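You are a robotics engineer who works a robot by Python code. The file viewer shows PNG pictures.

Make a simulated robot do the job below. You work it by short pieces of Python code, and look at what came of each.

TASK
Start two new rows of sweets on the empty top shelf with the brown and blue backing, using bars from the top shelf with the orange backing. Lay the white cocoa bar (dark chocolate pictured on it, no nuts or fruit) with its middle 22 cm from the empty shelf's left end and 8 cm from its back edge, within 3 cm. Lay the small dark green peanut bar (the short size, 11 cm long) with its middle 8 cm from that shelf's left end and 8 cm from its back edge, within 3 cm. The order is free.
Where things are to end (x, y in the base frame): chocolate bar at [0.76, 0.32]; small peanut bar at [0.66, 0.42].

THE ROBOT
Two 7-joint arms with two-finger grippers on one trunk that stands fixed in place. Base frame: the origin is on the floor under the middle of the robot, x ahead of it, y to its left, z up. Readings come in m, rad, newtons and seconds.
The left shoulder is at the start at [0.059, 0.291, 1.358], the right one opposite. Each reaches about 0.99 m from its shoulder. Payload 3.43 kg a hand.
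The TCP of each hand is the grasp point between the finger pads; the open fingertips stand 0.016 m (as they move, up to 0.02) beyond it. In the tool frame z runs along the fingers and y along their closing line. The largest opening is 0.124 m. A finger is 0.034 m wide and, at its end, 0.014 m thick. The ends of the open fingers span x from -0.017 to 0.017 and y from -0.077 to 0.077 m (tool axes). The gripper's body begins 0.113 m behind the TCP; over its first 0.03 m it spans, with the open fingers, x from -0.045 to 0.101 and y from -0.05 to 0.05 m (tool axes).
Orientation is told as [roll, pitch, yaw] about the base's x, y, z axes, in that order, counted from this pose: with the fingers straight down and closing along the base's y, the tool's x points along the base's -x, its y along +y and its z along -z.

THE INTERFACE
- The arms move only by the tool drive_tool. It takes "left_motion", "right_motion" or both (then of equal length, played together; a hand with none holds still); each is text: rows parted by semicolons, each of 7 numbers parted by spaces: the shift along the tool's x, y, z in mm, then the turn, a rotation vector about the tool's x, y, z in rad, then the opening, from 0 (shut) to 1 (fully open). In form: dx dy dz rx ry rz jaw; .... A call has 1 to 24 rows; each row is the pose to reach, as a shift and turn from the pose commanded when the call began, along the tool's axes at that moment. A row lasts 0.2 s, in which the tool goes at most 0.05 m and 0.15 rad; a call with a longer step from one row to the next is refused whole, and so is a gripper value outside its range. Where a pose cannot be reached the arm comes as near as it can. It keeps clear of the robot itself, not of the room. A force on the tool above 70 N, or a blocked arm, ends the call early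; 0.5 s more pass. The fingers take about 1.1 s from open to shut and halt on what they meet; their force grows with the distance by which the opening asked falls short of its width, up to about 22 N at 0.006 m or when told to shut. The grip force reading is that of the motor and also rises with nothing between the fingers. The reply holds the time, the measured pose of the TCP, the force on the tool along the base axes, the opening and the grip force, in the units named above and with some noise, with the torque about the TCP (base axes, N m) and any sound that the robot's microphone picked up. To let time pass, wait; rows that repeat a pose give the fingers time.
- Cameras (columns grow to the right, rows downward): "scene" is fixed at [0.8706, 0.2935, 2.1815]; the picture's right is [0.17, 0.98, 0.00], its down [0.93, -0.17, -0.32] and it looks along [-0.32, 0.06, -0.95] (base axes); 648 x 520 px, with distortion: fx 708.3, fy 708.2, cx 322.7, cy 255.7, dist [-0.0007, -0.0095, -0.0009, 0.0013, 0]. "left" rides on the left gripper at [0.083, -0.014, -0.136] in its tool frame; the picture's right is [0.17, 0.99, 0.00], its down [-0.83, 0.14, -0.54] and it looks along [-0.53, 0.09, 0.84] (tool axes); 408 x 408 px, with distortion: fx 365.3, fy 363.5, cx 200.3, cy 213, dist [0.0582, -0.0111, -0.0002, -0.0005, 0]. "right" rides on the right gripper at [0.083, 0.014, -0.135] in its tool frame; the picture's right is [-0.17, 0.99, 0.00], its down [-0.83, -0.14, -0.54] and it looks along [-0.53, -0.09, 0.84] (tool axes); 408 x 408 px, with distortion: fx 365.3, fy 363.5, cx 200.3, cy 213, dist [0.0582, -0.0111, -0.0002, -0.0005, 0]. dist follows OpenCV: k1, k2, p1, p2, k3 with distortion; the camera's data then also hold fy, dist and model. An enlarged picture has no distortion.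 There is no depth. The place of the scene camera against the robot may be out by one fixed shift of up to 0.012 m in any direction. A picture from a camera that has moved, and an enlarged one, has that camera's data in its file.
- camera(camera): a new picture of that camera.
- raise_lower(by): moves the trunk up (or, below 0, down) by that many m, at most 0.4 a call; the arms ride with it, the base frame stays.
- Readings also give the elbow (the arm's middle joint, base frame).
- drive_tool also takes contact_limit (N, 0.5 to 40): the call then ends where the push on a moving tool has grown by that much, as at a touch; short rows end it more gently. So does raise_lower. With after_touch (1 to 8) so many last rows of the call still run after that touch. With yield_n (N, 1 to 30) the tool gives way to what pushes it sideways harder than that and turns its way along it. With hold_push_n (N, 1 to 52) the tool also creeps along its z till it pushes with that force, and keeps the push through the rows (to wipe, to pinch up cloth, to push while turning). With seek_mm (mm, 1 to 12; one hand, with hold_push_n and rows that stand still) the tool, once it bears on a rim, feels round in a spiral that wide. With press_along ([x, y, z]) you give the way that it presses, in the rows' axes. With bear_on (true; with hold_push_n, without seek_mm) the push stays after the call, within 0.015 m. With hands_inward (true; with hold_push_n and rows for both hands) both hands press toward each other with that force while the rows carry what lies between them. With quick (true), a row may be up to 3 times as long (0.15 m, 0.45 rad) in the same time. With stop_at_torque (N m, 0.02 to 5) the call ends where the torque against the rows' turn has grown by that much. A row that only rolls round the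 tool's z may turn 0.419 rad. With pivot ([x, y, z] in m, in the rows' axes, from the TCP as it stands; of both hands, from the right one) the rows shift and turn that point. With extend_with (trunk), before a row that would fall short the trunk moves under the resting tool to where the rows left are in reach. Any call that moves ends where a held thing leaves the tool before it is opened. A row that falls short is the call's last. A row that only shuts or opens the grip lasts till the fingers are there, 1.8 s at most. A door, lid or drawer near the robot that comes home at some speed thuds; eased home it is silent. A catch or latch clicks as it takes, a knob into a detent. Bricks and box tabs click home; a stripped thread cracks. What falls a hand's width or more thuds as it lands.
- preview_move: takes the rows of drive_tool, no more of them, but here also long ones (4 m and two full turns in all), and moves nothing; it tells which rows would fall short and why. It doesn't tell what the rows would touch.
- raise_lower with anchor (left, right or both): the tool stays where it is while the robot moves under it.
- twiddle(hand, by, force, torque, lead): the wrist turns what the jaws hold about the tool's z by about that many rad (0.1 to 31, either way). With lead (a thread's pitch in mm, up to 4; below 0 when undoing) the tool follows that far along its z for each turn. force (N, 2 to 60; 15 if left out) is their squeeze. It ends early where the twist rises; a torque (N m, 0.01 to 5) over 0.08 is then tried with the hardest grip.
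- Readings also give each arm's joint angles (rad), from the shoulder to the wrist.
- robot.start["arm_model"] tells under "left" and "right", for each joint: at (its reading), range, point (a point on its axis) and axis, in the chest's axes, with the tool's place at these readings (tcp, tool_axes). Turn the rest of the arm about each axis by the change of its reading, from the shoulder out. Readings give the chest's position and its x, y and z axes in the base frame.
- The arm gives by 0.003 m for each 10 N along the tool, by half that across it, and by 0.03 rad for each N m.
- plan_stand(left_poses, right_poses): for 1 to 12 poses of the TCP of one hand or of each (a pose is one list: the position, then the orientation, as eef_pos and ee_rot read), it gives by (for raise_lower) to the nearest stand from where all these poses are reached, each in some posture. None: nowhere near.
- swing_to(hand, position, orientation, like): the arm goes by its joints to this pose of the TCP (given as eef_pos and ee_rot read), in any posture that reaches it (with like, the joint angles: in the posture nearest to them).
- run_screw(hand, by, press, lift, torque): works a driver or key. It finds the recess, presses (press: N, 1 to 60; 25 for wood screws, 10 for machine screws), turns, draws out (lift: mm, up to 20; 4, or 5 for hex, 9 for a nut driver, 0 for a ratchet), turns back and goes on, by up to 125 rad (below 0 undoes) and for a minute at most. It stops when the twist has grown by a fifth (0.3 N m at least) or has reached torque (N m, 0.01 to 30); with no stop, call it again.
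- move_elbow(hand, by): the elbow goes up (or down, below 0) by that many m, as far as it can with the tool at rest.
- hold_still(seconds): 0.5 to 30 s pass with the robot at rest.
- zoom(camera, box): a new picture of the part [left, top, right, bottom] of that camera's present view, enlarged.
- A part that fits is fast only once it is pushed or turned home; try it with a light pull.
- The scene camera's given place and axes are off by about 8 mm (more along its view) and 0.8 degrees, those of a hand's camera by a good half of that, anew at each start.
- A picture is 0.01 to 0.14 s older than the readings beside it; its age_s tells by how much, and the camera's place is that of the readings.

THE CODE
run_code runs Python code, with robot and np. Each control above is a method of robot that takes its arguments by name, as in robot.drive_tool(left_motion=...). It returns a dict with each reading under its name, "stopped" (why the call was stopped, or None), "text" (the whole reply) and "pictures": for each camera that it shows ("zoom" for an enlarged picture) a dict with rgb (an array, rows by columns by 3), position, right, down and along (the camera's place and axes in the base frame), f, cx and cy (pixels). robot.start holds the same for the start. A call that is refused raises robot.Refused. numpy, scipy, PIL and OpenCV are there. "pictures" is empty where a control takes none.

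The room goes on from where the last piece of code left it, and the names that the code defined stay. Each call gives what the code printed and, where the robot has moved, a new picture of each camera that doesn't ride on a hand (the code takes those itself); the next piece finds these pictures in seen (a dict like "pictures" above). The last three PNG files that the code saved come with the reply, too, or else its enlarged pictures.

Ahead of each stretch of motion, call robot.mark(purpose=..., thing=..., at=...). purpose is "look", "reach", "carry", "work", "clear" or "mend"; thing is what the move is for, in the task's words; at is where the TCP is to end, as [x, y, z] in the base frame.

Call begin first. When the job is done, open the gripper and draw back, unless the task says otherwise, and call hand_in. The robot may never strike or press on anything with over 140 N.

Request:
begin()

```text
The code runs in /workdir/runs/start0.
t: 0.0
left_eef_pos: [0.3937, 0.4155, 1.1949]
left_ee_rot: [0.0, 0.001, 0.0]
left_ft_force: [-0.3, -0.6, -0.8]
left_wrist_torque: [0.01, -0.01, 0.01]
left_opening: 0.1238
left_finger_force: 0.1
left_joint angles: [0.073, 2.279, 0.431, 2.267, -1.122, 0.517, 2.653]
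left_elbow: [0.1665, 0.5763, 1.598]
right_eef_pos: [0.4319, 0.0398, 1.1379]
right_ee_rot: [0.001, 0.0, 0.001]
right_ft_force: [0.3, 0.4, -0.3]
right_wrist_torque: [0.01, 0.02, 0.01]
right_opening: 0.124
right_finger_force: 0.0
right_joint angles: [2.36, -0.049, -1.717, 1.738, -1.335, 0.374, -2.911]
right_elbow: [0.4107, -0.2448, 1.5054]
trunk travel left (down, up): [-0.508, 0.083]
chest position: [0.0403, -0.0008, 1.3654]
chest axes: [[0.929, 0.0, -0.37], [0.0, 1.0, 0.0], [0.37, 0.0, 0.929]]
at 0 s; pictures: scene
```

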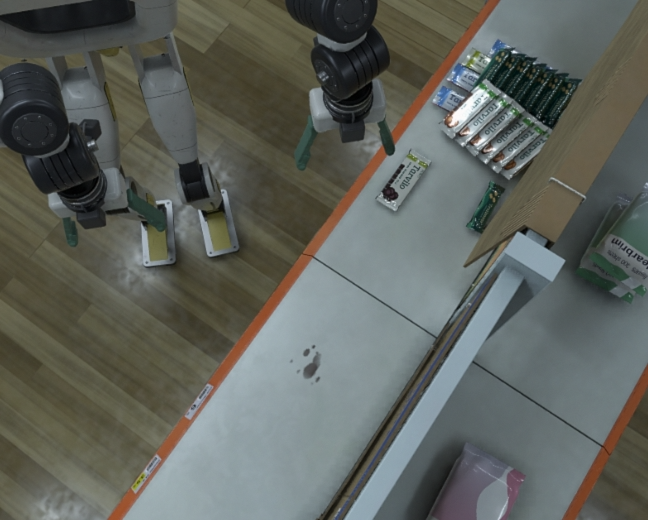

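```python
from PIL import Image
import cv2
print(robot.start.keys())
print(robot.start['text'])
p=robot.start['pictures']['scene']
print({k:v for k,v in p.items() if k!='rgb'})
def save(p,name,scale=1):
    im=Image.fromarray(p['rgb'])
    if scale!=1: im=im.resize((int(im.width*scale),int(im.height*scale)),Image.LANCZOS)
    im.save(name)
z=robot.zoom(camera='scene',box=[360,20,620,280])
print(z.keys())
zp=z['pictures']['zoom'];print({k:v for k,v in zp.items() if k!='rgb'}, zp['rgb'].shape)
save(zp,'z1.png')
L=robot.camera(camera='left')['pictures']['left'];R=robot.camera(camera='right')['pictures']['right']
print({k:v for k,v in L.items() if k!='rgb'})
save(L,'l.png',2);save(R,'r.png',2)
```

```text
dict_keys(['stopped', 'text', 't', 'left_eef_pos', 'left_ee_rot', 'left_ft_force', 'left_wrist_torque', 'left_opening', 'left_finger_force', 'left_joint angles', 'left_elbow', 'right_eef_pos', 'right_ee_rot', 'right_ft_force', 'right_wrist_torque', 'right_opening', 'right_finger_force', 'right_joint angles', 'right_elbow', 'trunk travel left (down, up)', 'chest position', 'chest axes', 'pictures', 'arm_model'])
t: 0.0
left_eef_pos: [0.3937, 0.4155, 1.1949]
left_ee_rot: [0.0, 0.001, 0.0]
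left_ft_force: [-0.3, -0.6, -0.8]
left_wrist_torque: [0.01, -0.01, 0.01]
left_opening: 0.1238
left_finger_force: 0.1
left_joint angles: [0.073, 2.279, 0.431, 2.267, -1.122, 0.517, 2.653]
left_elbow: [0.1665, 0.5763, 1.598]
right_eef_pos: [0.4319, 0.0398, 1.1379]
right_ee_rot: [0.001, 0.0, 0.001]
right_ft_force: [0.3, 0.4, -0.3]
right_wrist_torque: [0.01, 0.02, 0.01]
right_opening: 0.124
right_finger_force: 0.0
right_joint angles: [2.36, -0.049, -1.717, 1.738, -1.335, 0.374, -2.911]
right_elbow: [0.4107, -0.2448, 1.5054]
trunk travel left (down, up): [-0.508, 0.083]
chest position: [0.0403, -0.0008, 1.3654]
chest axes: [[0.929, 0.0, -0.37], [0.0, 1.0, 0.0], [0.37, 0.0, 0.929]]
{'position': array([0.8706, 0.2935, 2.1815]), 'right': array([0.1742, 0.9847, 0.    ]), 'down': array([ 0.9327, -0.165 , -0.3207]), 'along': array([-0.3158,  0.0559, -0.9472]), 'f': 708.3, 'cx': 322.7, 'cy': 255.7, 'fy': 708.2, 'dist': array([-0.0007, -0.0095, -0.0009,  0.0013,  0.    ]), 'model': 'radial', 'age_s': 0.081}
dict_keys(['stopped', 'text', '2.00 times; it has an f, cx and cy of its own', 'pictures'])
{'position': array([0.8706, 0.2935, 2.1815]), 'right': array([0.1742, 0.9847, 0.    ]), 'down': array([ 0.9327, -0.165 , -0.3207]), 'along': array([-0.3158,  0.0559, -0.9472]), 'f': 1416.1, 'cx': -10.0, 'cy': 470.7, 'age_s': 0.081} (520, 648, 3)
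{'position': array([0.3101, 0.4012, 1.3316]), 'right': array([-1.659e-01,  9.862e-01,  1.000e-04]), 'down': array([0.8299, 0.1395, 0.5402]), 'along': array([ 0.5327,  0.0897, -0.8416]), 'f': 365.3, 'cx': 200.3, 'cy': 213.0, 'fy': 363.5, 'dist': array([ 0.0582, -0.0111, -0.0002, -0.0005,  0.    ]), 'model': 'radial', 'age_s': 0.047}
at 0 s; pictures: z1.png, l.png, r.png
```

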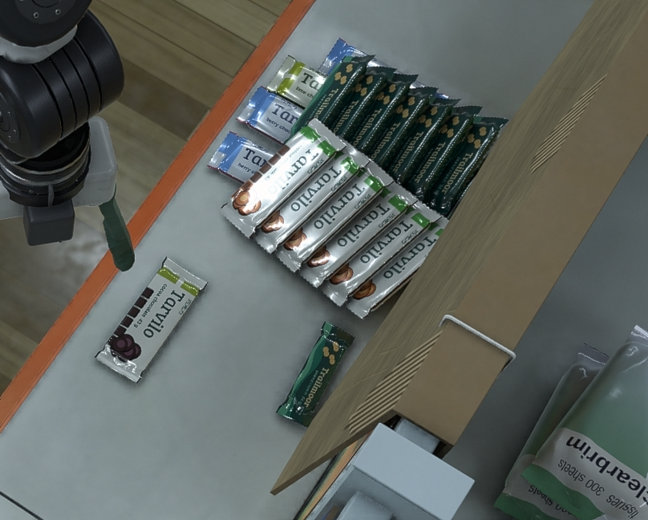

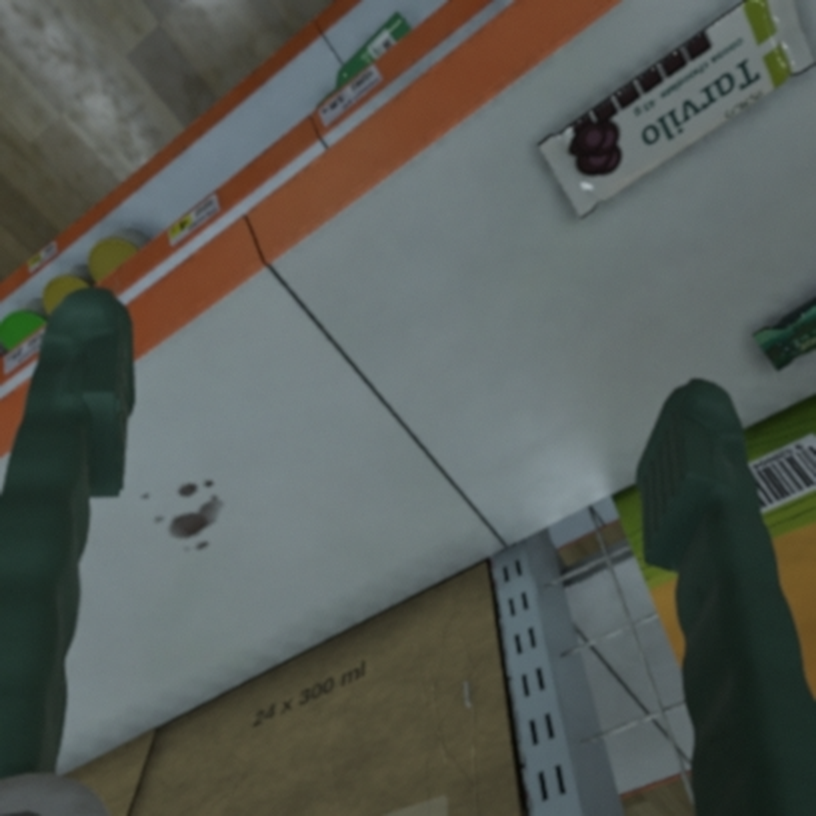

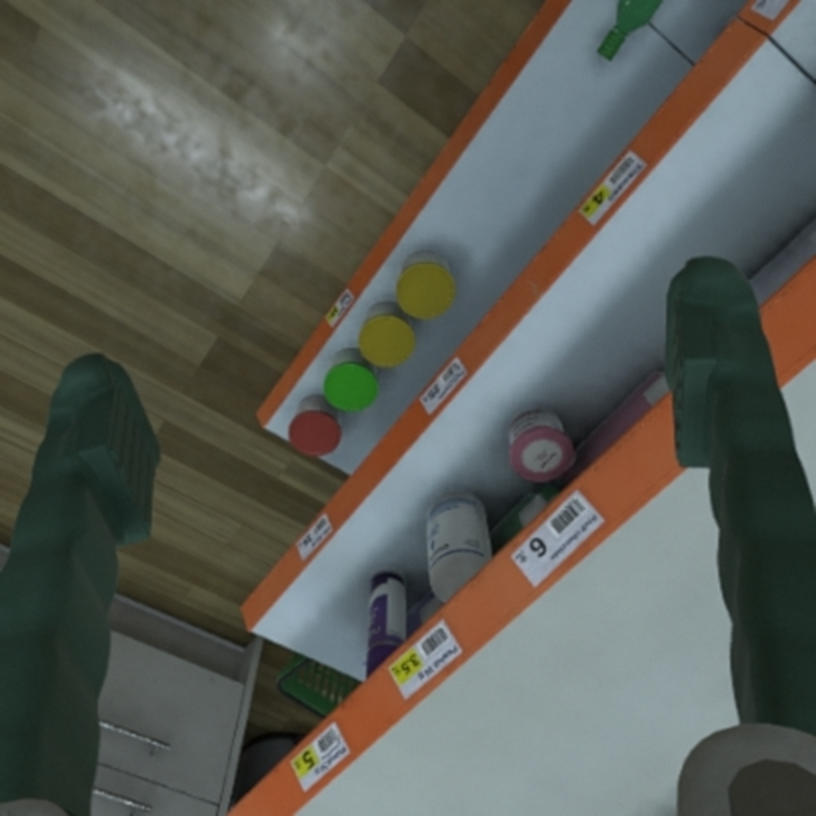

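```python
S=robot.camera(camera='scene')['pictures']['scene']
def ray(p,u,v):
    fx=p['f'];fy=p.get('fy',fx)
    if 'dist' in p:
        K=np.array([[fx,0,p['cx']],[0,fy,p['cy']],[0,0,1]])
        x,y=cv2.undistortPoints(np.array([[[u,v]]],float),K,np.array(p['dist'],float))[0,0]
    else: x,y=(u-p['cx'])/fx,(v-p['cy'])/fy
    d=x*np.array(p['right'])+y*np.array(p['down'])+np.array(p['along'])
    return np.array(p['position']),d/np.linalg.norm(d)
def onz(p,u,v,z):
    o,d=ray(p,u,v);return o+d*(z-o[2])/d[2]
def tri(*obs):
    A=np.zeros((3,3));b=np.zeros(3);rs=[]
    for p,u,v in obs:
        o,d=ray(p,u,v);M=np.eye(3)-np.outer(d,d);A+=M;b+=M@o;rs.append((o,M))
    X=np.linalg.solve(A,b)
    return X,[round(float(np.linalg.norm(M@(X-o))),4) for o,M in rs]
def proj(p,X):
    d=np.array(X)-p['position'];c=np.array([d@p['right'],d@p['down'],d@p['along']])
    K=np.array([[p['f'],0,p['cx']],[0,p.get('fy',p['f']),p['cy']],[0,0,1]])
    return cv2.projectPoints(c.reshape(1,1,3),np.zeros(3),np.zeros(3),K,np.array(p.get('dist',np.zeros(5)),float))[0][0,0]
np.set_printoptions(precision=4,suppress=True)
print(tri((S,313,257),(L,133,131.5)))
print(tri((S,436,337),(L,253.5,273)))
print(tri((S,310,371),(L,94,262.5)))
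print(tri((zp,96,357),(L,269.5,72)))
print(tri((zp,136,382),(L,290,108.5)))
print(tri((zp,277,411),(L,376.5,167)))
z2=robot.zoom(camera='scene',box=[360,135,460,225])['pictures']['zoom'];save(z2,'z2.png',1.5)
z3=robot.zoom(camera='scene',box=[440,165,550,275])['pictures']['zoom'];save(z3,'z3.png',1.5)
z4=robot.zoom(camera='scene',box=[290,220,590,520])['pictures']['zoom'];save(z4,'z4.png',1.5)
```

```text
(array([0.4597, 0.3505, 0.9494]), [0.0023, 0.0023])
(array([0.6434, 0.5358, 0.943 ]), [0.0023, 0.0023])
(array([0.6634, 0.3093, 0.9394]), [0.0018, 0.0018])
(array([0.3735, 0.4798, 0.9677]), [0.0019, 0.0019])
(array([0.4039, 0.5109, 0.9651]), [0.0027, 0.0027])
(array([0.4536, 0.6322, 0.9552]), [0.0062, 0.0062])
at 0 s; pictures: z2.png, z3.png, z4.png
```

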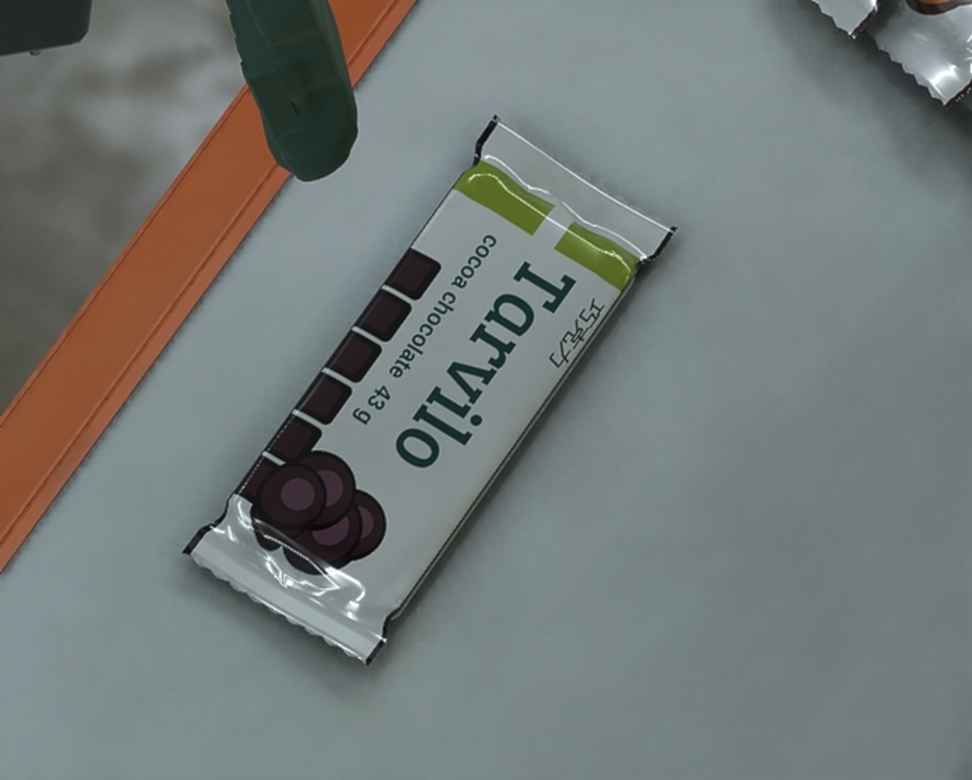

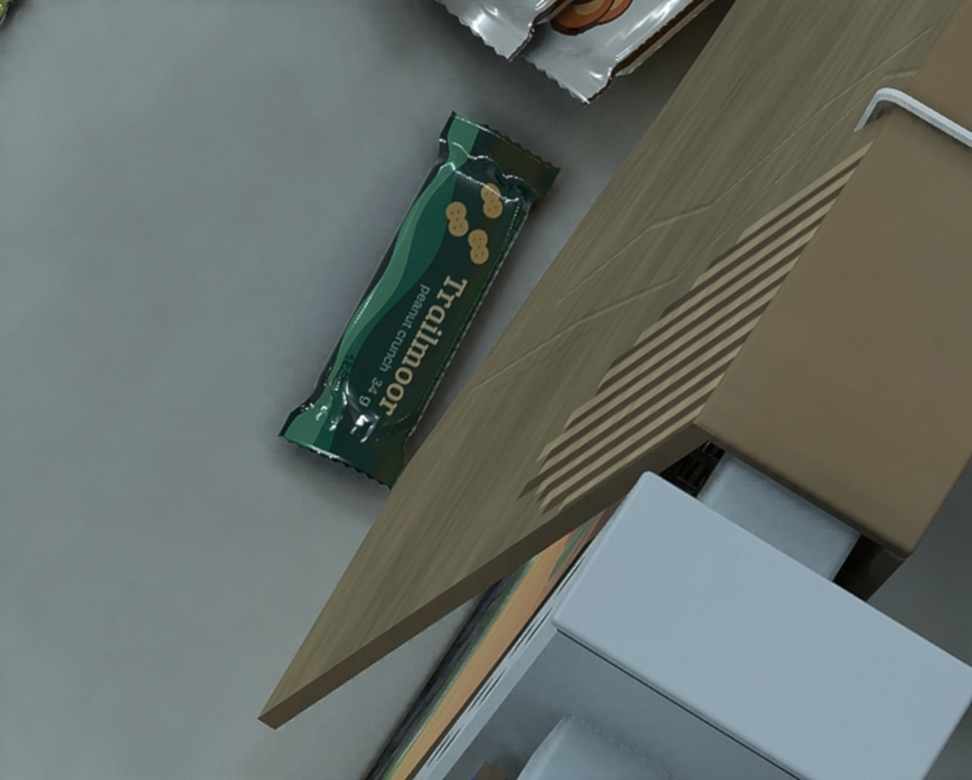

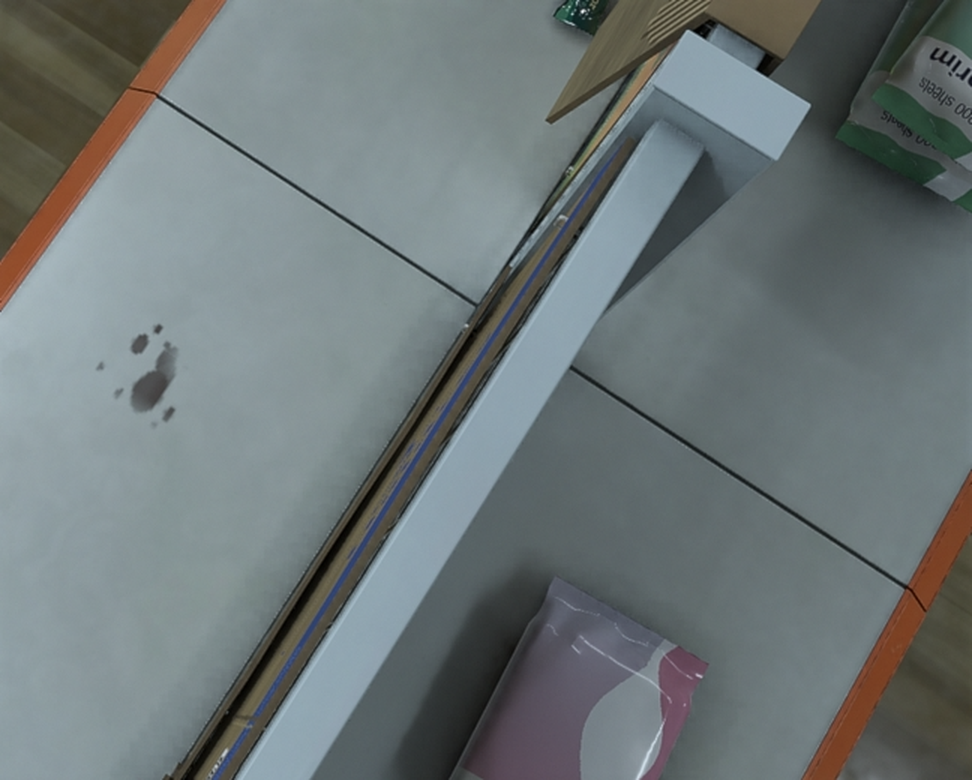

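```python
zs=0.945
F=onz(S,313,257,zs);B=onz(S,436,337,zs)
n=(B-F);n[2]=0;n/=np.linalg.norm(n);r=np.array([n[1],-n[0],0])
print(F,B,n,r)
e1=onz(S,124,519,zs);e2=onz(S,499,1,zs);print((e1-e2)/np.linalg.norm(e1-e2))
def sh(X): return np.array([(X-B)@r,(X-B)@n,X[2]])
print('cam',sh(S['position']))
def z3r(u,v): return ray(z3,u/1.5,v/1.5)
for name,(u,v) in dict(post_fl=(648,472),post_fr=(553,624),flap_tip=(260,718),flap_tip2=(275,728),flap_root=(697,422),box_back=(908,555),flap_far=(735,0)).items():
    print(name)
    for z in [1.1,1.2,1.3,1.35,1.4,1.45,1.5,1.55,1.6]:
        print('   ',sh(onz(z3,u/1.5,v/1.5,z)))
for nm,pp,pts in [('cocoa',z2,[(496,117),(677,229),(368,665),(184,552)]),('green',z3,[(453,111),(560,168),(392,490),(279,434)])]:
    P=np.array([onz(pp,u/1.5,v/1.5,zs+0.008) for u,v in pts])
    print(nm,P.mean(0),sh(P.mean(0)),[np.linalg.norm(P[i]-P[(i+1)%4]) for i in range(4)])
    a=(P[0]+P[1]-P[2]-P[3]);print(np.degrees(np.arctan2(a[1],a[0])))
```

```text
[0.4577 0.3484 0.945 ] [0.6433 0.5378 0.945 ] [0.7001 0.7141 0.    ] [ 0.7141 -0.7001  0.    ]
[ 0.7154 -0.6987  0.    ]
cam [ 0.3333 -0.0153  2.1815]
post_fl
    [-0.1826  0.0169  1.1   ]
    [-0.1349  0.0139  1.2   ]
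    [-0.0872  0.0109  1.3   ]
    [-0.0634  0.0094  1.35  ]
    [-0.0395  0.0079  1.4   ]
    [-0.0157  0.0064  1.45  ]
    [0.0082 0.005  1.5   ]
    [0.032  0.0035 1.55  ]
    [0.0559 0.002  1.6   ]
post_fr
    [-0.1381  0.0172  1.1   ]
    [-0.0945  0.0142  1.2   ]
    [-0.0509  0.0112  1.3   ]
    [-0.0291  0.0097  1.35  ]
    [-0.0073  0.0082  1.4   ]
    [0.0145 0.0067 1.45  ]
    [0.0363 0.0052 1.5   ]
    [0.0581 0.0037 1.55  ]
    [0.0799 0.0022 1.6   ]
flap_tip
    [-0.081  -0.0263  1.1   ]
    [-0.0427 -0.0253  1.2   ]
    [-0.0044 -0.0243  1.3   ]
    [ 0.0148 -0.0238  1.35  ]
    [ 0.0339 -0.0233  1.4   ]
    [ 0.0531 -0.0228  1.45  ]
    [ 0.0722 -0.0223  1.5   ]
    [ 0.0914 -0.0217  1.55  ]
    [ 0.1105 -0.0212  1.6   ]
flap_tip2
    [-0.0809 -0.0223  1.1   ]
    [-0.0426 -0.0217  1.2   ]
    [-0.0043 -0.021   1.3   ]
    [ 0.0149 -0.0207  1.35  ]
    [ 0.034  -0.0204  1.4   ]
    [ 0.0532 -0.0201  1.45  ]
    [ 0.0723 -0.0197  1.5   ]
    [ 0.0914 -0.0194  1.55  ]
    [ 0.1106 -0.0191  1.6   ]
flap_root
    [-0.1998  0.0201  1.1   ]
    [-0.1505  0.0168  1.2   ]
    [-0.1012  0.0136  1.3   ]
    [-0.0766  0.0119  1.35  ]
    [-0.0519  0.0103  1.4   ]
    [-0.0273  0.0087  1.45  ]
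    [-0.0026  0.007   1.5   ]
    [0.022  0.0054 1.55  ]
    [0.0467 0.0037 1.6   ]
box_back
    [-0.1985  0.0759  1.1   ]
    [-0.1493  0.0675  1.2   ]
    [-0.1001  0.059   1.3   ]
    [-0.0756  0.0548  1.35  ]
    [-0.051   0.0506  1.4   ]
    [-0.0264  0.0464  1.45  ]
    [-0.0018  0.0422  1.5   ]
    [0.0228 0.0379 1.55  ]
    [0.0474 0.0337 1.6   ]
flap_far
    [-0.2992 -0.025   1.1   ]
    [-0.2407 -0.0241  1.2   ]
    [-0.1822 -0.0232  1.3   ]
    [-0.153  -0.0228  1.35  ]
    [-0.1237 -0.0224  1.4   ]
    [-0.0945 -0.0219  1.45  ]
    [-0.0652 -0.0215  1.5   ]
    [-0.036 -0.021  1.55 ]
    [-0.0068 -0.0206  1.6   ]
cocoa [0.338  0.5443 0.953 ] [-0.2226 -0.2091  0.953 ] [np.float64(0.047717693430459285), np.float64(0.12642407611030482), np.float64(0.04720229452178632), np.float64(0.12741492527007792)]
135.45771427261155
green [0.4199 0.6837 0.953 ] [-0.2617 -0.0522  0.953 ] [np.float64(0.03197195219605234), np.float64(0.10510336734799365), np.float64(0.032497614843660545), np.float64(0.10656320735598615)]
140.52530587565346
at 0 s; pictures: none, as the robot has not moved
```

```python
from scipy.spatial.transform import Rotation as Rot, Slerp
R0=np.diag([-1.,1,-1])
def rpy2R(a): return Rot.from_euler('xyz',a).as_matrix()@R0
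def R2rpy(Rm): return Rot.from_matrix(Rm@R0).as_euler('xyz')
def ori(axis_deg,tilt_deg,pitch_deg=0):
    # tool x along bar axis (axis_deg), lean body away from backing by tilt; pitch: lean body toward tool +x
    a=np.radians(axis_deg);x=np.array([np.cos(a),np.sin(a),0]);z=np.array([0,0,-1.]);y=np.cross(z,x)
    M=np.column_stack([x,y,z])
    return M@Rot.from_rotvec([-np.radians(tilt_deg),0,0]).as_matrix()@Rot.from_rotvec([0,-np.radians(pitch_deg),0]).as_matrix()
print(ori(135.5,12),ori(135.5,0,10))
print(robot.start['arm_model']['left'])
for nm,p_,o in [('cocoa',[0.338,0.544,0.96],ori(135.5,5)),('cocoaT',[0.76,0.32,0.96],ori(135.5,5)),('cocoaT2',[0.76,0.32,0.96],ori(135.5,5,15)),('cocoaTup',[0.76,0.32,1.03],ori(135.5,5)),('green',[0.42,0.684,0.96],ori(140.5,13)),('greenT',[0.66,0.42,0.96],ori(135.5,13))]:
    print(nm,robot.plan_stand(left_poses=[list(map(float,p_))+list(map(float,R2rpy(o)))])['text'])
print(sh(np.array([0.76,0.32,0])),sh(np.array([0.66,0.42,0])))
for u,v in [(612,495),(815,395),(490,560),(155,730),(507,546),(266,263)]:
    print((u,v),sh(onz(L,u/2,v/2,zs)))
def onn(p,u,v,c):
    o,d=ray(p,u,v);return o+d*(c-(o-B)@n)/(d@n)
for u,v in [(815,640),(680,650),(815,810),(520,815)]:
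    print((u,v),sh(onn(L,u/2,v/2,0)),sh(onn(L,u/2,v/2,-0.026)))
zl=robot.zoom(camera='left',box=[228,130,408,408])['pictures']['zoom'];save(zl,'zl.png',2)
zg=robot.zoom(camera='scene',box=[260,0,440,180])['pictures']['zoom'];save(zg,'zg.png',1.5)
zr=robot.zoom(camera='scene',box=[425,30,590,190])['pictures']['zoom'];save(zr,'zr.png',1.5)
```

```text
[[-0.7133  0.6856  0.1457]
 [ 0.7009  0.6977  0.1483]
 [ 0.      0.2079 -0.9781]] [[-0.7024  0.7009  0.1239]
 [ 0.6903  0.7133 -0.1217]
 [-0.1736  0.     -0.9848]]
{'at': [0.07261, 2.27975, 0.43022, 2.26683, -1.1226, 0.51679, 2.65255], 'range': [[-1.15192, 2.96706], [-0.40143, 2.56563], [-2.56563, 2.56563], [0.03491, 2.51327], [-1.46608, 1.46608], [-2.00713, 2.00713], [-3.00197, 3.00197]], 'point': [[0.02, 0.216, 0.0], [0.02, 0.291, 0.0], [0.0146, 0.3786, 0.075], [0.0302, 0.5743, 0.2621], [0.242, 0.3963, 0.2521], [0.3003, 0.415, 0.2002], [0.3207, 0.415, 0.1491]], 'axis': [[0.0, -1.0, 0.0], [0.9974, 0.0, 0.0725], [0.0472, -0.759, -0.6494], [0.466, 0.5917, -0.6578], [-0.5302, -0.4084, -0.743], [-0.4364, 0.8828, -0.1738], [-0.37, 0.0, 0.929]], 'slides': [False, False, False, False, False, False, False], 'tcp': [0.391, 0.415, -0.0274], 'tool_axes': [[-0.929, 0.0, -0.37], [0.0, 1.0, 0.0], [0.37, 0.0, -0.929]]}
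cocoa by: 0.0
cocoaT by: -0.3
cocoaT2 by: -0.3
cocoaTup by: -0.1
green by: 0.0
greenT by: 0.0
[ 0.2358 -0.0738  0.    ] [ 0.0943 -0.0724  0.    ]
(612, 495) [-0.0781 -0.0028  0.945 ]
(815, 395) [-0.2115 -0.0012  0.945 ]
(490, 560) [ 0.019  -0.0007  0.945 ]
(155, 730) [ 0.3503 -0.0045  0.945 ]
(507, 546) [ 0.0023 -0.0049  0.945 ]
(266, 263) [ 0.0005 -0.2595  0.945 ]
(815, 640) [-0.1387  0.      1.0954] [-0.139 -0.026  1.114]
(680, 650) [-0.0802 -0.      1.073 ] [-0.0851 -0.026   1.0933]
(815, 810) [-0.105   0.      1.1636] [-0.1079 -0.026   1.1768]
(520, 815) [ 0.0242 -0.      1.1245] [ 0.0111 -0.026   1.1408]
at 0 s; pictures: scene, zl.png, zg.png, zr.png
```

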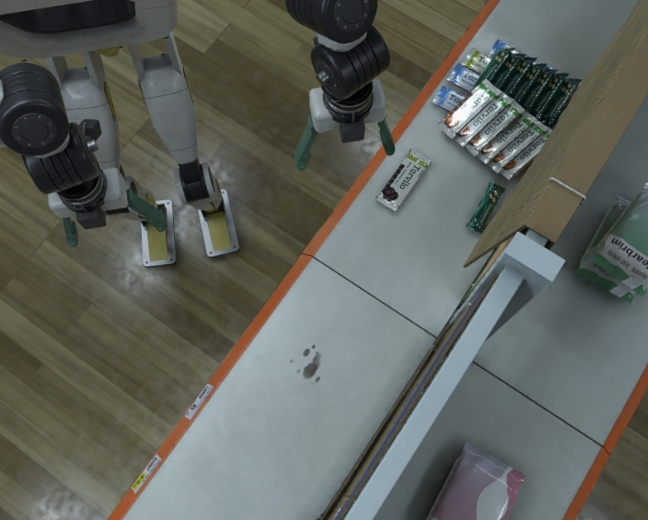

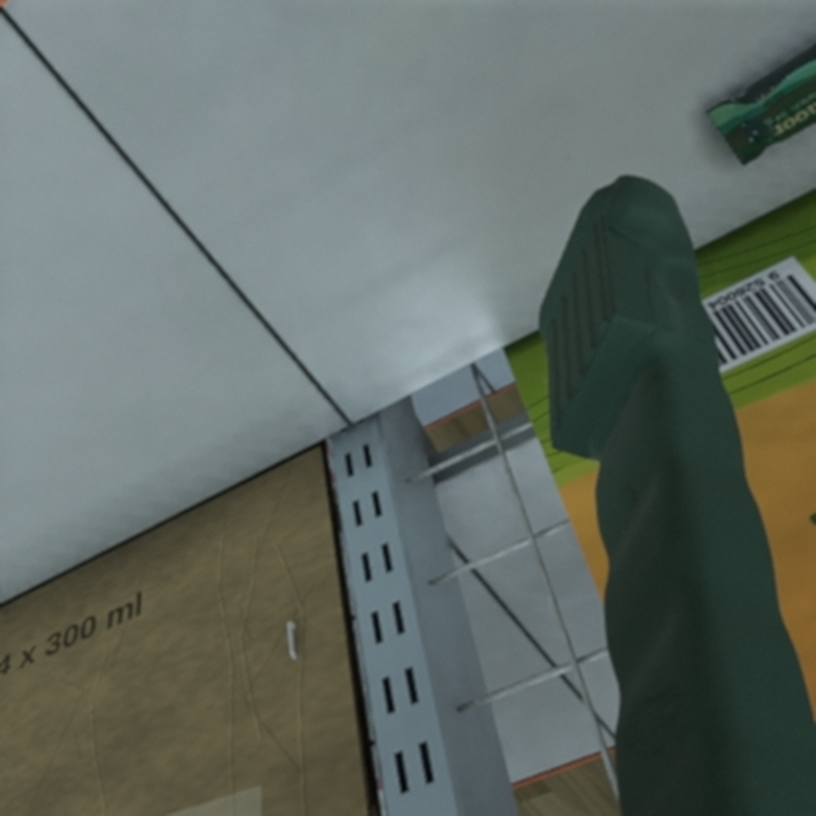

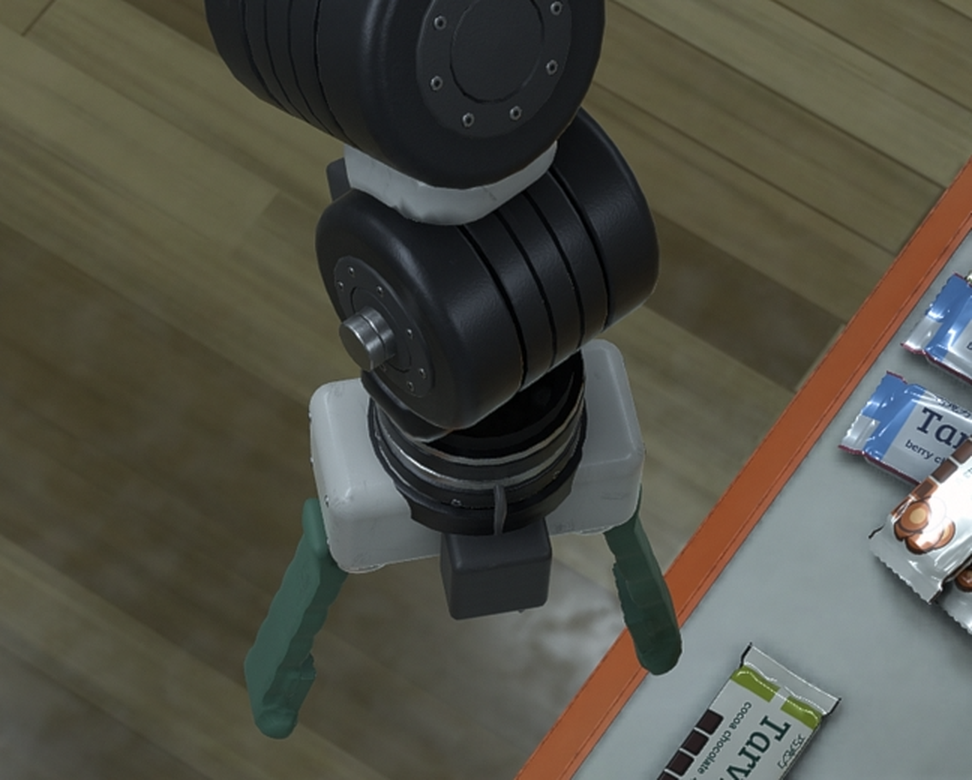

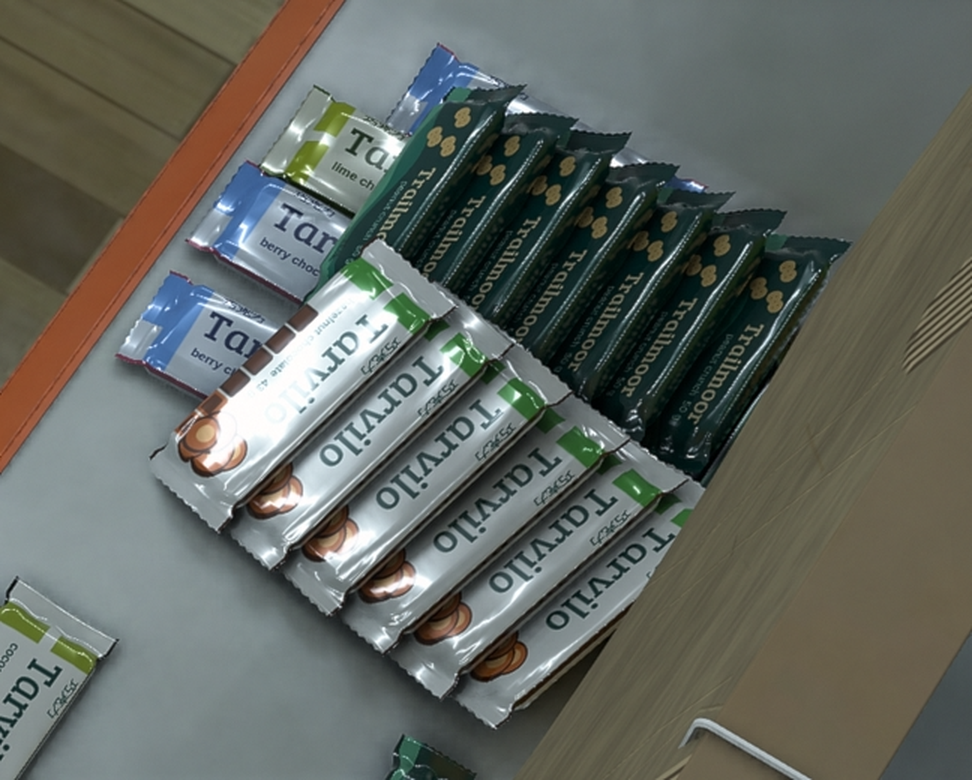

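```python
AM=robot.start['arm_model']['left']
def fk(q,cp,ca):
    ca=np.array(ca).T;cp=np.array(cp)
    Rm=np.eye(3);t=np.zeros(3);pts=[];axs=[]
    for i in range(7):
        p0=np.array(AM['point'][i]);a0=np.array(AM['axis'][i])
        pts.append(cp+ca@(Rm@p0+t));axs.append(ca@Rm@a0)
        Ri=Rot.from_rotvec(a0*(q[i]-AM['at'][i])).as_matrix()
        t=t+Rm@(p0-Ri@p0);Rm=Rm@Ri
    return cp+ca@(Rm@np.array(AM['tcp'])+t), ca@Rm@np.array(AM['tool_axes']).T, np.array(pts),np.array(axs)
st=robot.start
T,RT,pts,axs=fk(st['left_joint angles'],st['chest position'],st['chest axes']);print(T,RT,pts)
for tilt in [0,5,8,12,15]:
    out=[]
    for pit in [0,10,15,20,25,30]:
        o=ori(135.5,tilt,pit)
        out.append(robot.plan_stand(left_poses=[[0.755,0.32,0.962]+list(map(float,R2rpy(o)))])['text'])
    print(tilt,out)
P0=np.array(st['left_eef_pos']);RR0=rpy2R(st['left_ee_rot'])
def row(P0,Rc,p,Rm,j):
    d=Rc.T@(np.array(p)-P0)*1000;rv=Rot.from_matrix(Rc.T@Rm).as_rotvec()
    return ' '.join(['%.2f'%x for x in d]+['%.4f'%x for x in rv]+['%.3f'%j])
for tilt,pit in [(5,0),(5,15),(8,15),(8,20)]:
    print(tilt,pit,robot.preview_move(left_motion=row(P0,RR0,[0.76,0.32,0.962],ori(135.5,tilt,pit),1))['text'])
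```

```text
[0.3936 0.4138 1.1955] [[-0.9999  0.0002  0.0009]
 [ 0.0002  1.     -0.0014]
 [-0.0009 -0.0014 -0.9999]] [[0.0589 0.2152 1.358 ]
 [0.0589 0.2902 1.358 ]
 [0.0816 0.3779 1.4296]
 [0.1652 0.5737 1.5976]
 [0.3582 0.3955 1.5102]
 [0.3933 0.4141 1.4405]
 [0.3934 0.414  1.3854]]
0 ['by: -0.3', 'by: -0.3', 'by: -0.3', 'by: -0.3', 'by: -0.2', 'by: -0.1']
5 ['by: -0.3', 'by: -0.3', 'by: -0.2', 'by: -0.2', 'by: -0.1', 'by: -0.1']
8 ['by: -0.3', 'by: -0.3', 'by: -0.2', 'by: -0.1', 'by: -0.1', 'by: -0.1']
12 ['by: -0.3', 'by: -0.2', 'by: -0.1', 'by: -0.1', 'by: -0.1', 'by: -0.1']
15 ['by: -0.3', 'by: -0.1', 'by: -0.1', 'by: -0.1', 'by: -0.1', 'by: -0.1']
5 0 left hand would fall short: row 1 (row 1: joint 2, 5 at its end (1 is at the shoulder); short by 0.136 m and 0.244 rad; another posture of the arm reaches the last pose; with extend_with the robot looks for a place from which the rows are in reach)
5 15 left hand would fall short: row 1 (row 1: joint 1, 2 at its end (1 is at the shoulder); short by 0.051 m and 0.087 rad; another posture of the arm reaches the last pose; with extend_with the robot looks for a place from which the rows are in reach)
8 15 left hand would fall short: row 1 (row 1: joint 1, 2 at its end (1 is at the shoulder); short by 0.048 m and 0.087 rad; another posture of the arm reaches the last pose; with extend_with the robot looks for a place from which the rows are in reach)
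8 20 left hand would fall short: row 1 (row 1: joint 1, 2 at its end (1 is at the shoulder); short by 0.018 m and 0.035 rad; another posture of the arm reaches the last pose; with extend_with the robot looks for a place from which the rows are in reach)
at 0 s; pictures: scene
```

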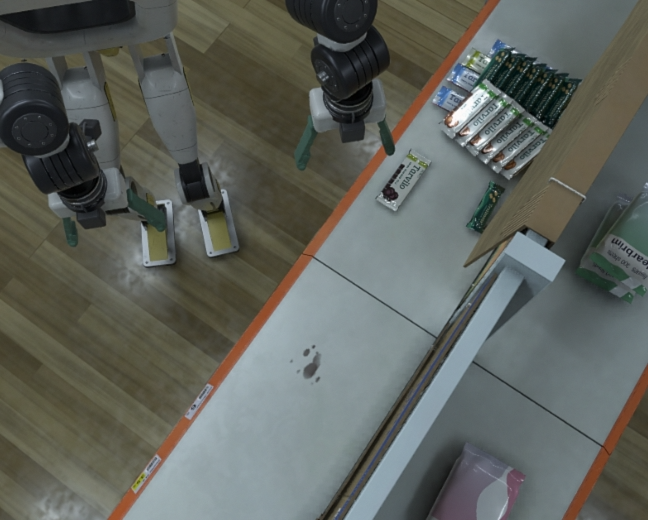

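```python
from scipy.optimize import least_squares
lo=np.array(AM['range'])[:,0];hi=np.array(AM['range'])[:,1]
def ik(p,Rm,q0,cp,ca,w=0.002,m=0.03):
    def f(q):
        T,RT,_,_=fk(q,cp,ca)
        return np.r_[T-p,0.3*Rot.from_matrix(Rm.T@RT).as_rotvec(),w*(q-q0)]
    s=least_squares(f,np.clip(q0,lo+m+1e-3,hi-m-1e-3),bounds=(lo+m,hi-m))
    return s.x,np.linalg.norm(s.fun[:6])
cp,ca=st['chest position'],st['chest axes'];q0=np.array(st['left_joint angles'])
for tilt,pit in [(0,0),(5,0),(5,15),(8,15),(8,20),(8,25),(5,30),(10,25),(12,20)]:
    o=ori(135.5,tilt,pit)
    q,e=ik(np.array([0.755,0.32,0.962]),o,q0,cp,ca)
    q2,e2=ik(np.array([0.755,0.32,0.962]),o,np.array([1.8,0.3,1.7,0.8,1.0,0.5,0]),cp,ca)
    print(tilt,pit,q,round(e,4),'|',q2,round(e2,4))
    print('    ',robot.preview_move(left_motion=row(P0,RR0,[0.755,0.32,0.962],o,1))['text'][:150])
for nm,p_,o in [('cocoa',[0.338,0.544,0.96],ori(135.5,8,20)),('green',[0.42,0.684,0.96],ori(140.5,13)),('greenT',[0.655,0.42,0.96],ori(135.5,13))]:
    q,e=ik(np.array(p_),o,q0,cp,ca);print(nm,q,e);print([sh(x) for x in fk(q,cp,ca)[2][3:6]])
    print('    ',robot.preview_move(left_motion=row(P0,RR0,p_,o,1))['text'][:250])
```

```text
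0 0 [-1.1219  2.5356  1.1927  1.2113 -1.064   0.1402  1.4467] 0.0898 | [ 2.0738 -0.0932  2.5356  0.784   0.815   0.688   2.972 ] 0.0225
     left hand would fall short: row 1 (row 1: joint 2, 5 at its end (1 is at the shoulder); short by 0.132 m and 0.227 rad; another posture of the arm rea
5 0 [-1.1219  2.5356  1.1977  1.2523 -1.0647  0.0491  1.4664] 0.0853 | [ 2.0721 -0.1245  2.5356  0.7871  0.7415  0.6951  2.972 ] 0.0066
     left hand would fall short: row 1 (row 1: joint 2, 5 at its end (1 is at the shoulder); short by 0.129 m and 0.227 rad; another posture of the arm rea
5 15 [-1.1219  2.5356  1.1164  1.2224 -0.8504  0.1236  1.477 ] 0.0343 | [ 2.1417 -0.1111  2.5356  1.0288  0.7713  0.3339  2.841 ] 0.0
     left hand would fall short: row 1 (row 1: joint 1, 2 at its end (1 is at the shoulder); short by 0.046 m and 0.087 rad; another posture of the arm rea
8 15 [-1.1219  2.5356  1.1192  1.252  -0.8513  0.0587  1.4819] 0.0319 | [ 2.1622 -0.1513  2.5356  1.1016  0.7104  0.28    2.8042] 0.0
     left hand would fall short: row 1 (row 1: joint 1, 2 at its end (1 is at the shoulder); short by 0.04 m and 0.07 rad; another posture of the arm reach
8 20 [-1.1219  2.5356  1.08    1.2423 -0.7619  0.086   1.4883] 0.016 | [ 2.1703 -0.1353  2.5356  1.1583  0.7391  0.1642  2.7588] 0.0
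     left hand would fall short: row 1 (row 1: joint 1, 2 at its end (1 is at the shoulder); short by 0.012 m and 0.017 rad; another posture of the arm rea
8 25 [-1.1219  2.5356  1.0304  1.2325 -0.6568  0.1161  1.5005] 0.0012 | [ 2.1708 -0.1138  2.5356  1.2016  0.7752  0.0553  2.7125] 0.0
     every row is in reach
5 30 [-1.055   2.5356  0.823   1.2576 -0.4113  0.2201  1.6187] 0.0001 | [ 2.1488 -0.0557  2.5356  1.1737  0.8644  0.0044  2.6992] 0.0
     every row is in reach
10 25 [-1.1184  2.5356  1.025   1.2573 -0.6526  0.0687  1.5027] 0.0001 | [ 2.1796 -0.1366  2.5356  1.2392  0.7427  0.0201  2.6942] 0.0
     every row is in reach
12 20 [-1.1219  2.5356  1.0812  1.2849 -0.7617 -0.0065  1.4918] 0.0134 | [ 2.1881 -0.1834  2.5356  1.2354  0.6698  0.0934  2.7261] 0.0
     left hand would fall short: row 1 (row 1: joint 1, 2 at its end (1 is at the shoulder); short by 0.007 m and 0.017 rad; another posture of the arm rea
cocoa [-0.5495  1.1354  0.8464  2.1789 -1.2352 -0.2123  0.9496] 6.598216979221691e-05
[array([-0.5666, -0.3994,  1.2568]), array([-0.3422, -0.2373,  1.2596]), array([-0.3062, -0.2413,  1.188 ])]
     every row is in reach
green [-0.2452  2.0529 -0.1695  1.7975 -0.6202 -0.0091  1.3356] 3.615432154736865e-05
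[array([-0.3936, -0.2517,  1.4804]), array([-0.2557, -0.1241,  1.2771]), array([-0.2571, -0.1069,  1.1987])]
     every row is in reach
greenT [-1.0011  2.5356  0.9035  1.3782 -1.0498  0.0288  1.5814] 0.0001204326574404272
[array([-0.1484, -0.2144,  1.4011]), array([ 0.0906, -0.1514,  1.2764]), array([ 0.0905, -0.1311,  1.1987])]
     every row is in reach
at 0 s; pictures: scene
```

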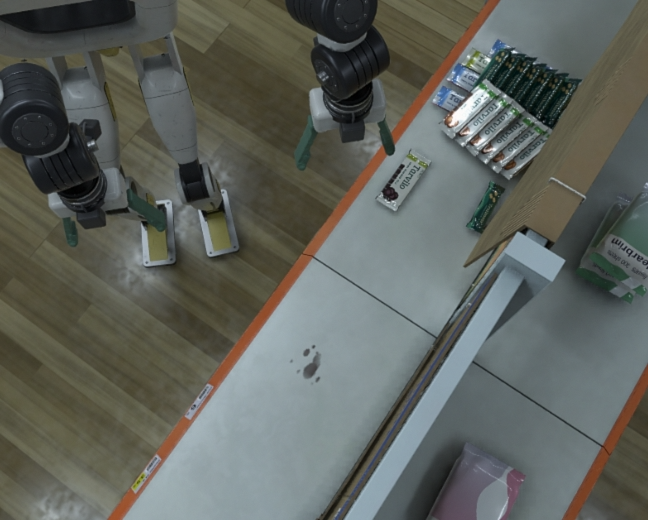

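```python
def chest(dz,dx,pitch):
    a=np.radians(pitch);return np.array(cp)+[dx,0,dz],[[np.cos(a),0,-np.sin(a)],[0,1,0],[np.sin(a),0,np.cos(a)]]
tests=[('cocoaUp',[0.338,0.544,1.05],ori(135.5,5,12)),('cocoa',[0.338,0.544,0.96],ori(135.5,5,12)),('cocoaT',[0.757,0.32,0.96],ori(135.5,5,12)),('greenUp',[0.41,0.674,1.03],ori(140.5,13)),('green',[0.42,0.684,0.96],ori(140.5,13)),('greenT',[0.655,0.42,0.96],ori(135.5,13))]
for dz,dx,pt in [(-0.1,0,21.7),(-0.1,0.02,28),(-0.15,0,21.7),(-0.15,0.03,31),(-0.2,0,21.7),(-0.2,0.04,34)]:
    c1,c2=chest(dz,dx,pt);print(dz,dx,pt)
    for nm,p_,o in tests:
        q,e=ik(np.array(p_),o,q0,c1,c2);print('  ',nm,q.round(2),round(e,4),sh(fk(q,c1,c2)[2][3]))
print(robot.plan_stand(left_poses=[list(map(float,p_))+list(map(float,R2rpy(o))) for _,p_,o in tests])['text'])
for z in [0.96,0.98,1.0]:
    print(z,sh(onz(zr,152/1.5,460/1.5,z)),sh(onz(zr,218/1.5,532/1.5,z)),sh(onz(zr,497/1.5,727/1.5,z)))
```

```text
-0.1 0 21.7
   cocoaUp [ 0.7   2.25 -0.55  2.3  -0.78  0.33  1.41] 0.0001 [-0.493  -0.397   1.4847]
   cocoa [ 0.47  2.17 -0.64  2.3  -0.58  0.1   1.37] 0.0001 [-0.4686 -0.3458  1.4604]
   cocoaT [-1.12  2.54  1.46  1.16 -1.23  0.03  1.35] 0.0339 [-0.1407 -0.2145  1.278 ]
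   greenUp [ 0.27  2.21 -0.32  1.93 -0.87  0.23  1.34] 0.0 [-0.424 -0.323  1.476]
   green [ 0.08  2.14 -0.29  1.87 -0.76  0.13  1.34] 0.0 [-0.4106 -0.289   1.4401]
   greenT [-0.78  2.54  0.85  1.45 -1.14  0.16  1.6 ] 0.0001 [-0.1612 -0.2257  1.3695]
-0.1 0.02 28
   cocoaUp [ 0.84  2.31 -0.63  2.34 -0.73  0.33  1.39] 0.0001 [-0.4819 -0.4032  1.495 ]
   cocoa [ 0.61  2.22 -0.72  2.33 -0.52  0.1   1.35] 0.0001 [-0.4548 -0.3454  1.473 ]
   cocoaT [-1.03  2.54  1.52  1.18 -1.29  0.    1.36] 0.0219 [-0.1268 -0.201   1.2715]
   greenUp [ 0.44  2.25 -0.41  1.98 -0.83  0.23  1.34] 0.0 [-0.4166 -0.3234  1.4847]
   green [ 0.25  2.17 -0.39  1.92 -0.72  0.12  1.34] 0.0 [-0.4027 -0.2864  1.4496]
   greenT [-0.6   2.54  0.74  1.56 -1.06  0.18  1.68] 0.0001 [-0.156  -0.2177  1.3888]
-0.15 0 21.7
   cocoaUp [ 0.78  2.28 -0.46  2.27 -0.9   0.46  1.41] 0.0001 [-0.503  -0.4173  1.4395]
   cocoa [ 0.61  2.22 -0.61  2.31 -0.69  0.22  1.39] 0.0001 [-0.4827 -0.3758  1.427 ]
   cocoaT [-1.06  2.54  1.51  1.16 -1.32  0.04  1.35] 0.0354 [-0.1419 -0.2159  1.249 ]
   greenUp [ 0.34  2.27 -0.3   1.91 -0.94  0.33  1.32] 0.0 [-0.4257 -0.3427  1.4466]
   green [ 0.19  2.2  -0.3   1.88 -0.83  0.21  1.33] 0.0 [-0.4155 -0.3091  1.4154]
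   greenT [-0.71  2.54  0.87  1.45 -1.22  0.21  1.58] 0.0001 [-0.1679 -0.2328  1.3442]
-0.15 0.03 31
   cocoaUp [ 1.01  2.36 -0.56  2.33 -0.83  0.48  1.39] 0.0001 [-0.4883 -0.4303  1.4513]
   cocoa [ 0.82  2.3  -0.72  2.37 -0.61  0.22  1.37] 0.0001 [-0.4643 -0.3811  1.4437]
   cocoaT [-0.89  2.54  1.51  1.2  -1.37  0.05  1.39] 0.018 [-0.122  -0.1963  1.2511]
   greenUp [ 0.59  2.31 -0.41  1.98 -0.89  0.33  1.32] 0.0 [-0.4165 -0.3453  1.4565]
   green [ 0.44  2.24 -0.44  1.95 -0.76  0.21  1.33] 0.0 [-0.404  -0.308   1.4287]
   greenT [-0.42  2.54  0.71  1.61 -1.1   0.25  1.69] 0.0001 [-0.1627 -0.2235  1.3727]
-0.2 0 21.7
   cocoaUp [ 0.83  2.29 -0.34  2.22 -1.03  0.59  1.39] 0.0 [-0.5081 -0.43    1.3925]
   cocoa [ 0.71  2.26 -0.54  2.3  -0.8   0.36  1.41] 0.0001 [-0.4953 -0.4016  1.386 ]
   cocoaT [-0.98  2.54  1.5   1.16 -1.37  0.09  1.36] 0.0395 [-0.1452 -0.2191  1.2265]
   greenUp [ 0.38  2.33 -0.26  1.87 -1.    0.43  1.28] 0.0 [-0.4225 -0.3615  1.4165]
   green [ 0.27  2.25 -0.29  1.87 -0.89  0.31  1.31] 0.0 [-0.4175 -0.3287  1.3878]
   greenT [-0.65  2.54  0.94  1.42 -1.32  0.25  1.52] 0.0001 [-0.1728 -0.239   1.3117]
-0.2 0.04 34
   cocoaUp [ 1.14  2.4  -0.47  2.29 -0.95  0.63  1.37] 0.0001 [-0.4908 -0.4499  1.4034]
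   cocoa [ 1.01  2.37 -0.68  2.37 -0.71  0.37  1.37] 0.0001 [-0.4732 -0.4153  1.4044]
   cocoaT [-0.74  2.54  1.5   1.22 -1.44  0.1   1.41] 0.0169 [-0.1193 -0.1937  1.2306]
   greenUp [ 0.72  2.38 -0.39  1.96 -0.95  0.44  1.28] 0.0 [-0.4132 -0.3659  1.4246]
   green [ 0.6   2.31 -0.45  1.96 -0.82  0.3   1.31] 0.0 [-0.4044 -0.3304  1.4022]
   greenT [-0.26  2.54  0.71  1.63 -1.16  0.32  1.68] 0.0001 [-0.1697 -0.2303  1.3505]
by: -0.2
0.96 [-0.3571 -0.2148  0.96  ] [-0.3444 -0.1765  0.96  ] [-0.333  -0.0436  0.96  ]
0.98 [-0.3458 -0.2115  0.98  ] [-0.3333 -0.1739  0.98  ] [-0.3221 -0.0432  0.98  ]
1.0 [-0.3345 -0.2083  1.    ] [-0.3223 -0.1713  1.    ] [-0.3112 -0.0427  1.    ]
at 0 s; pictures: scene
```

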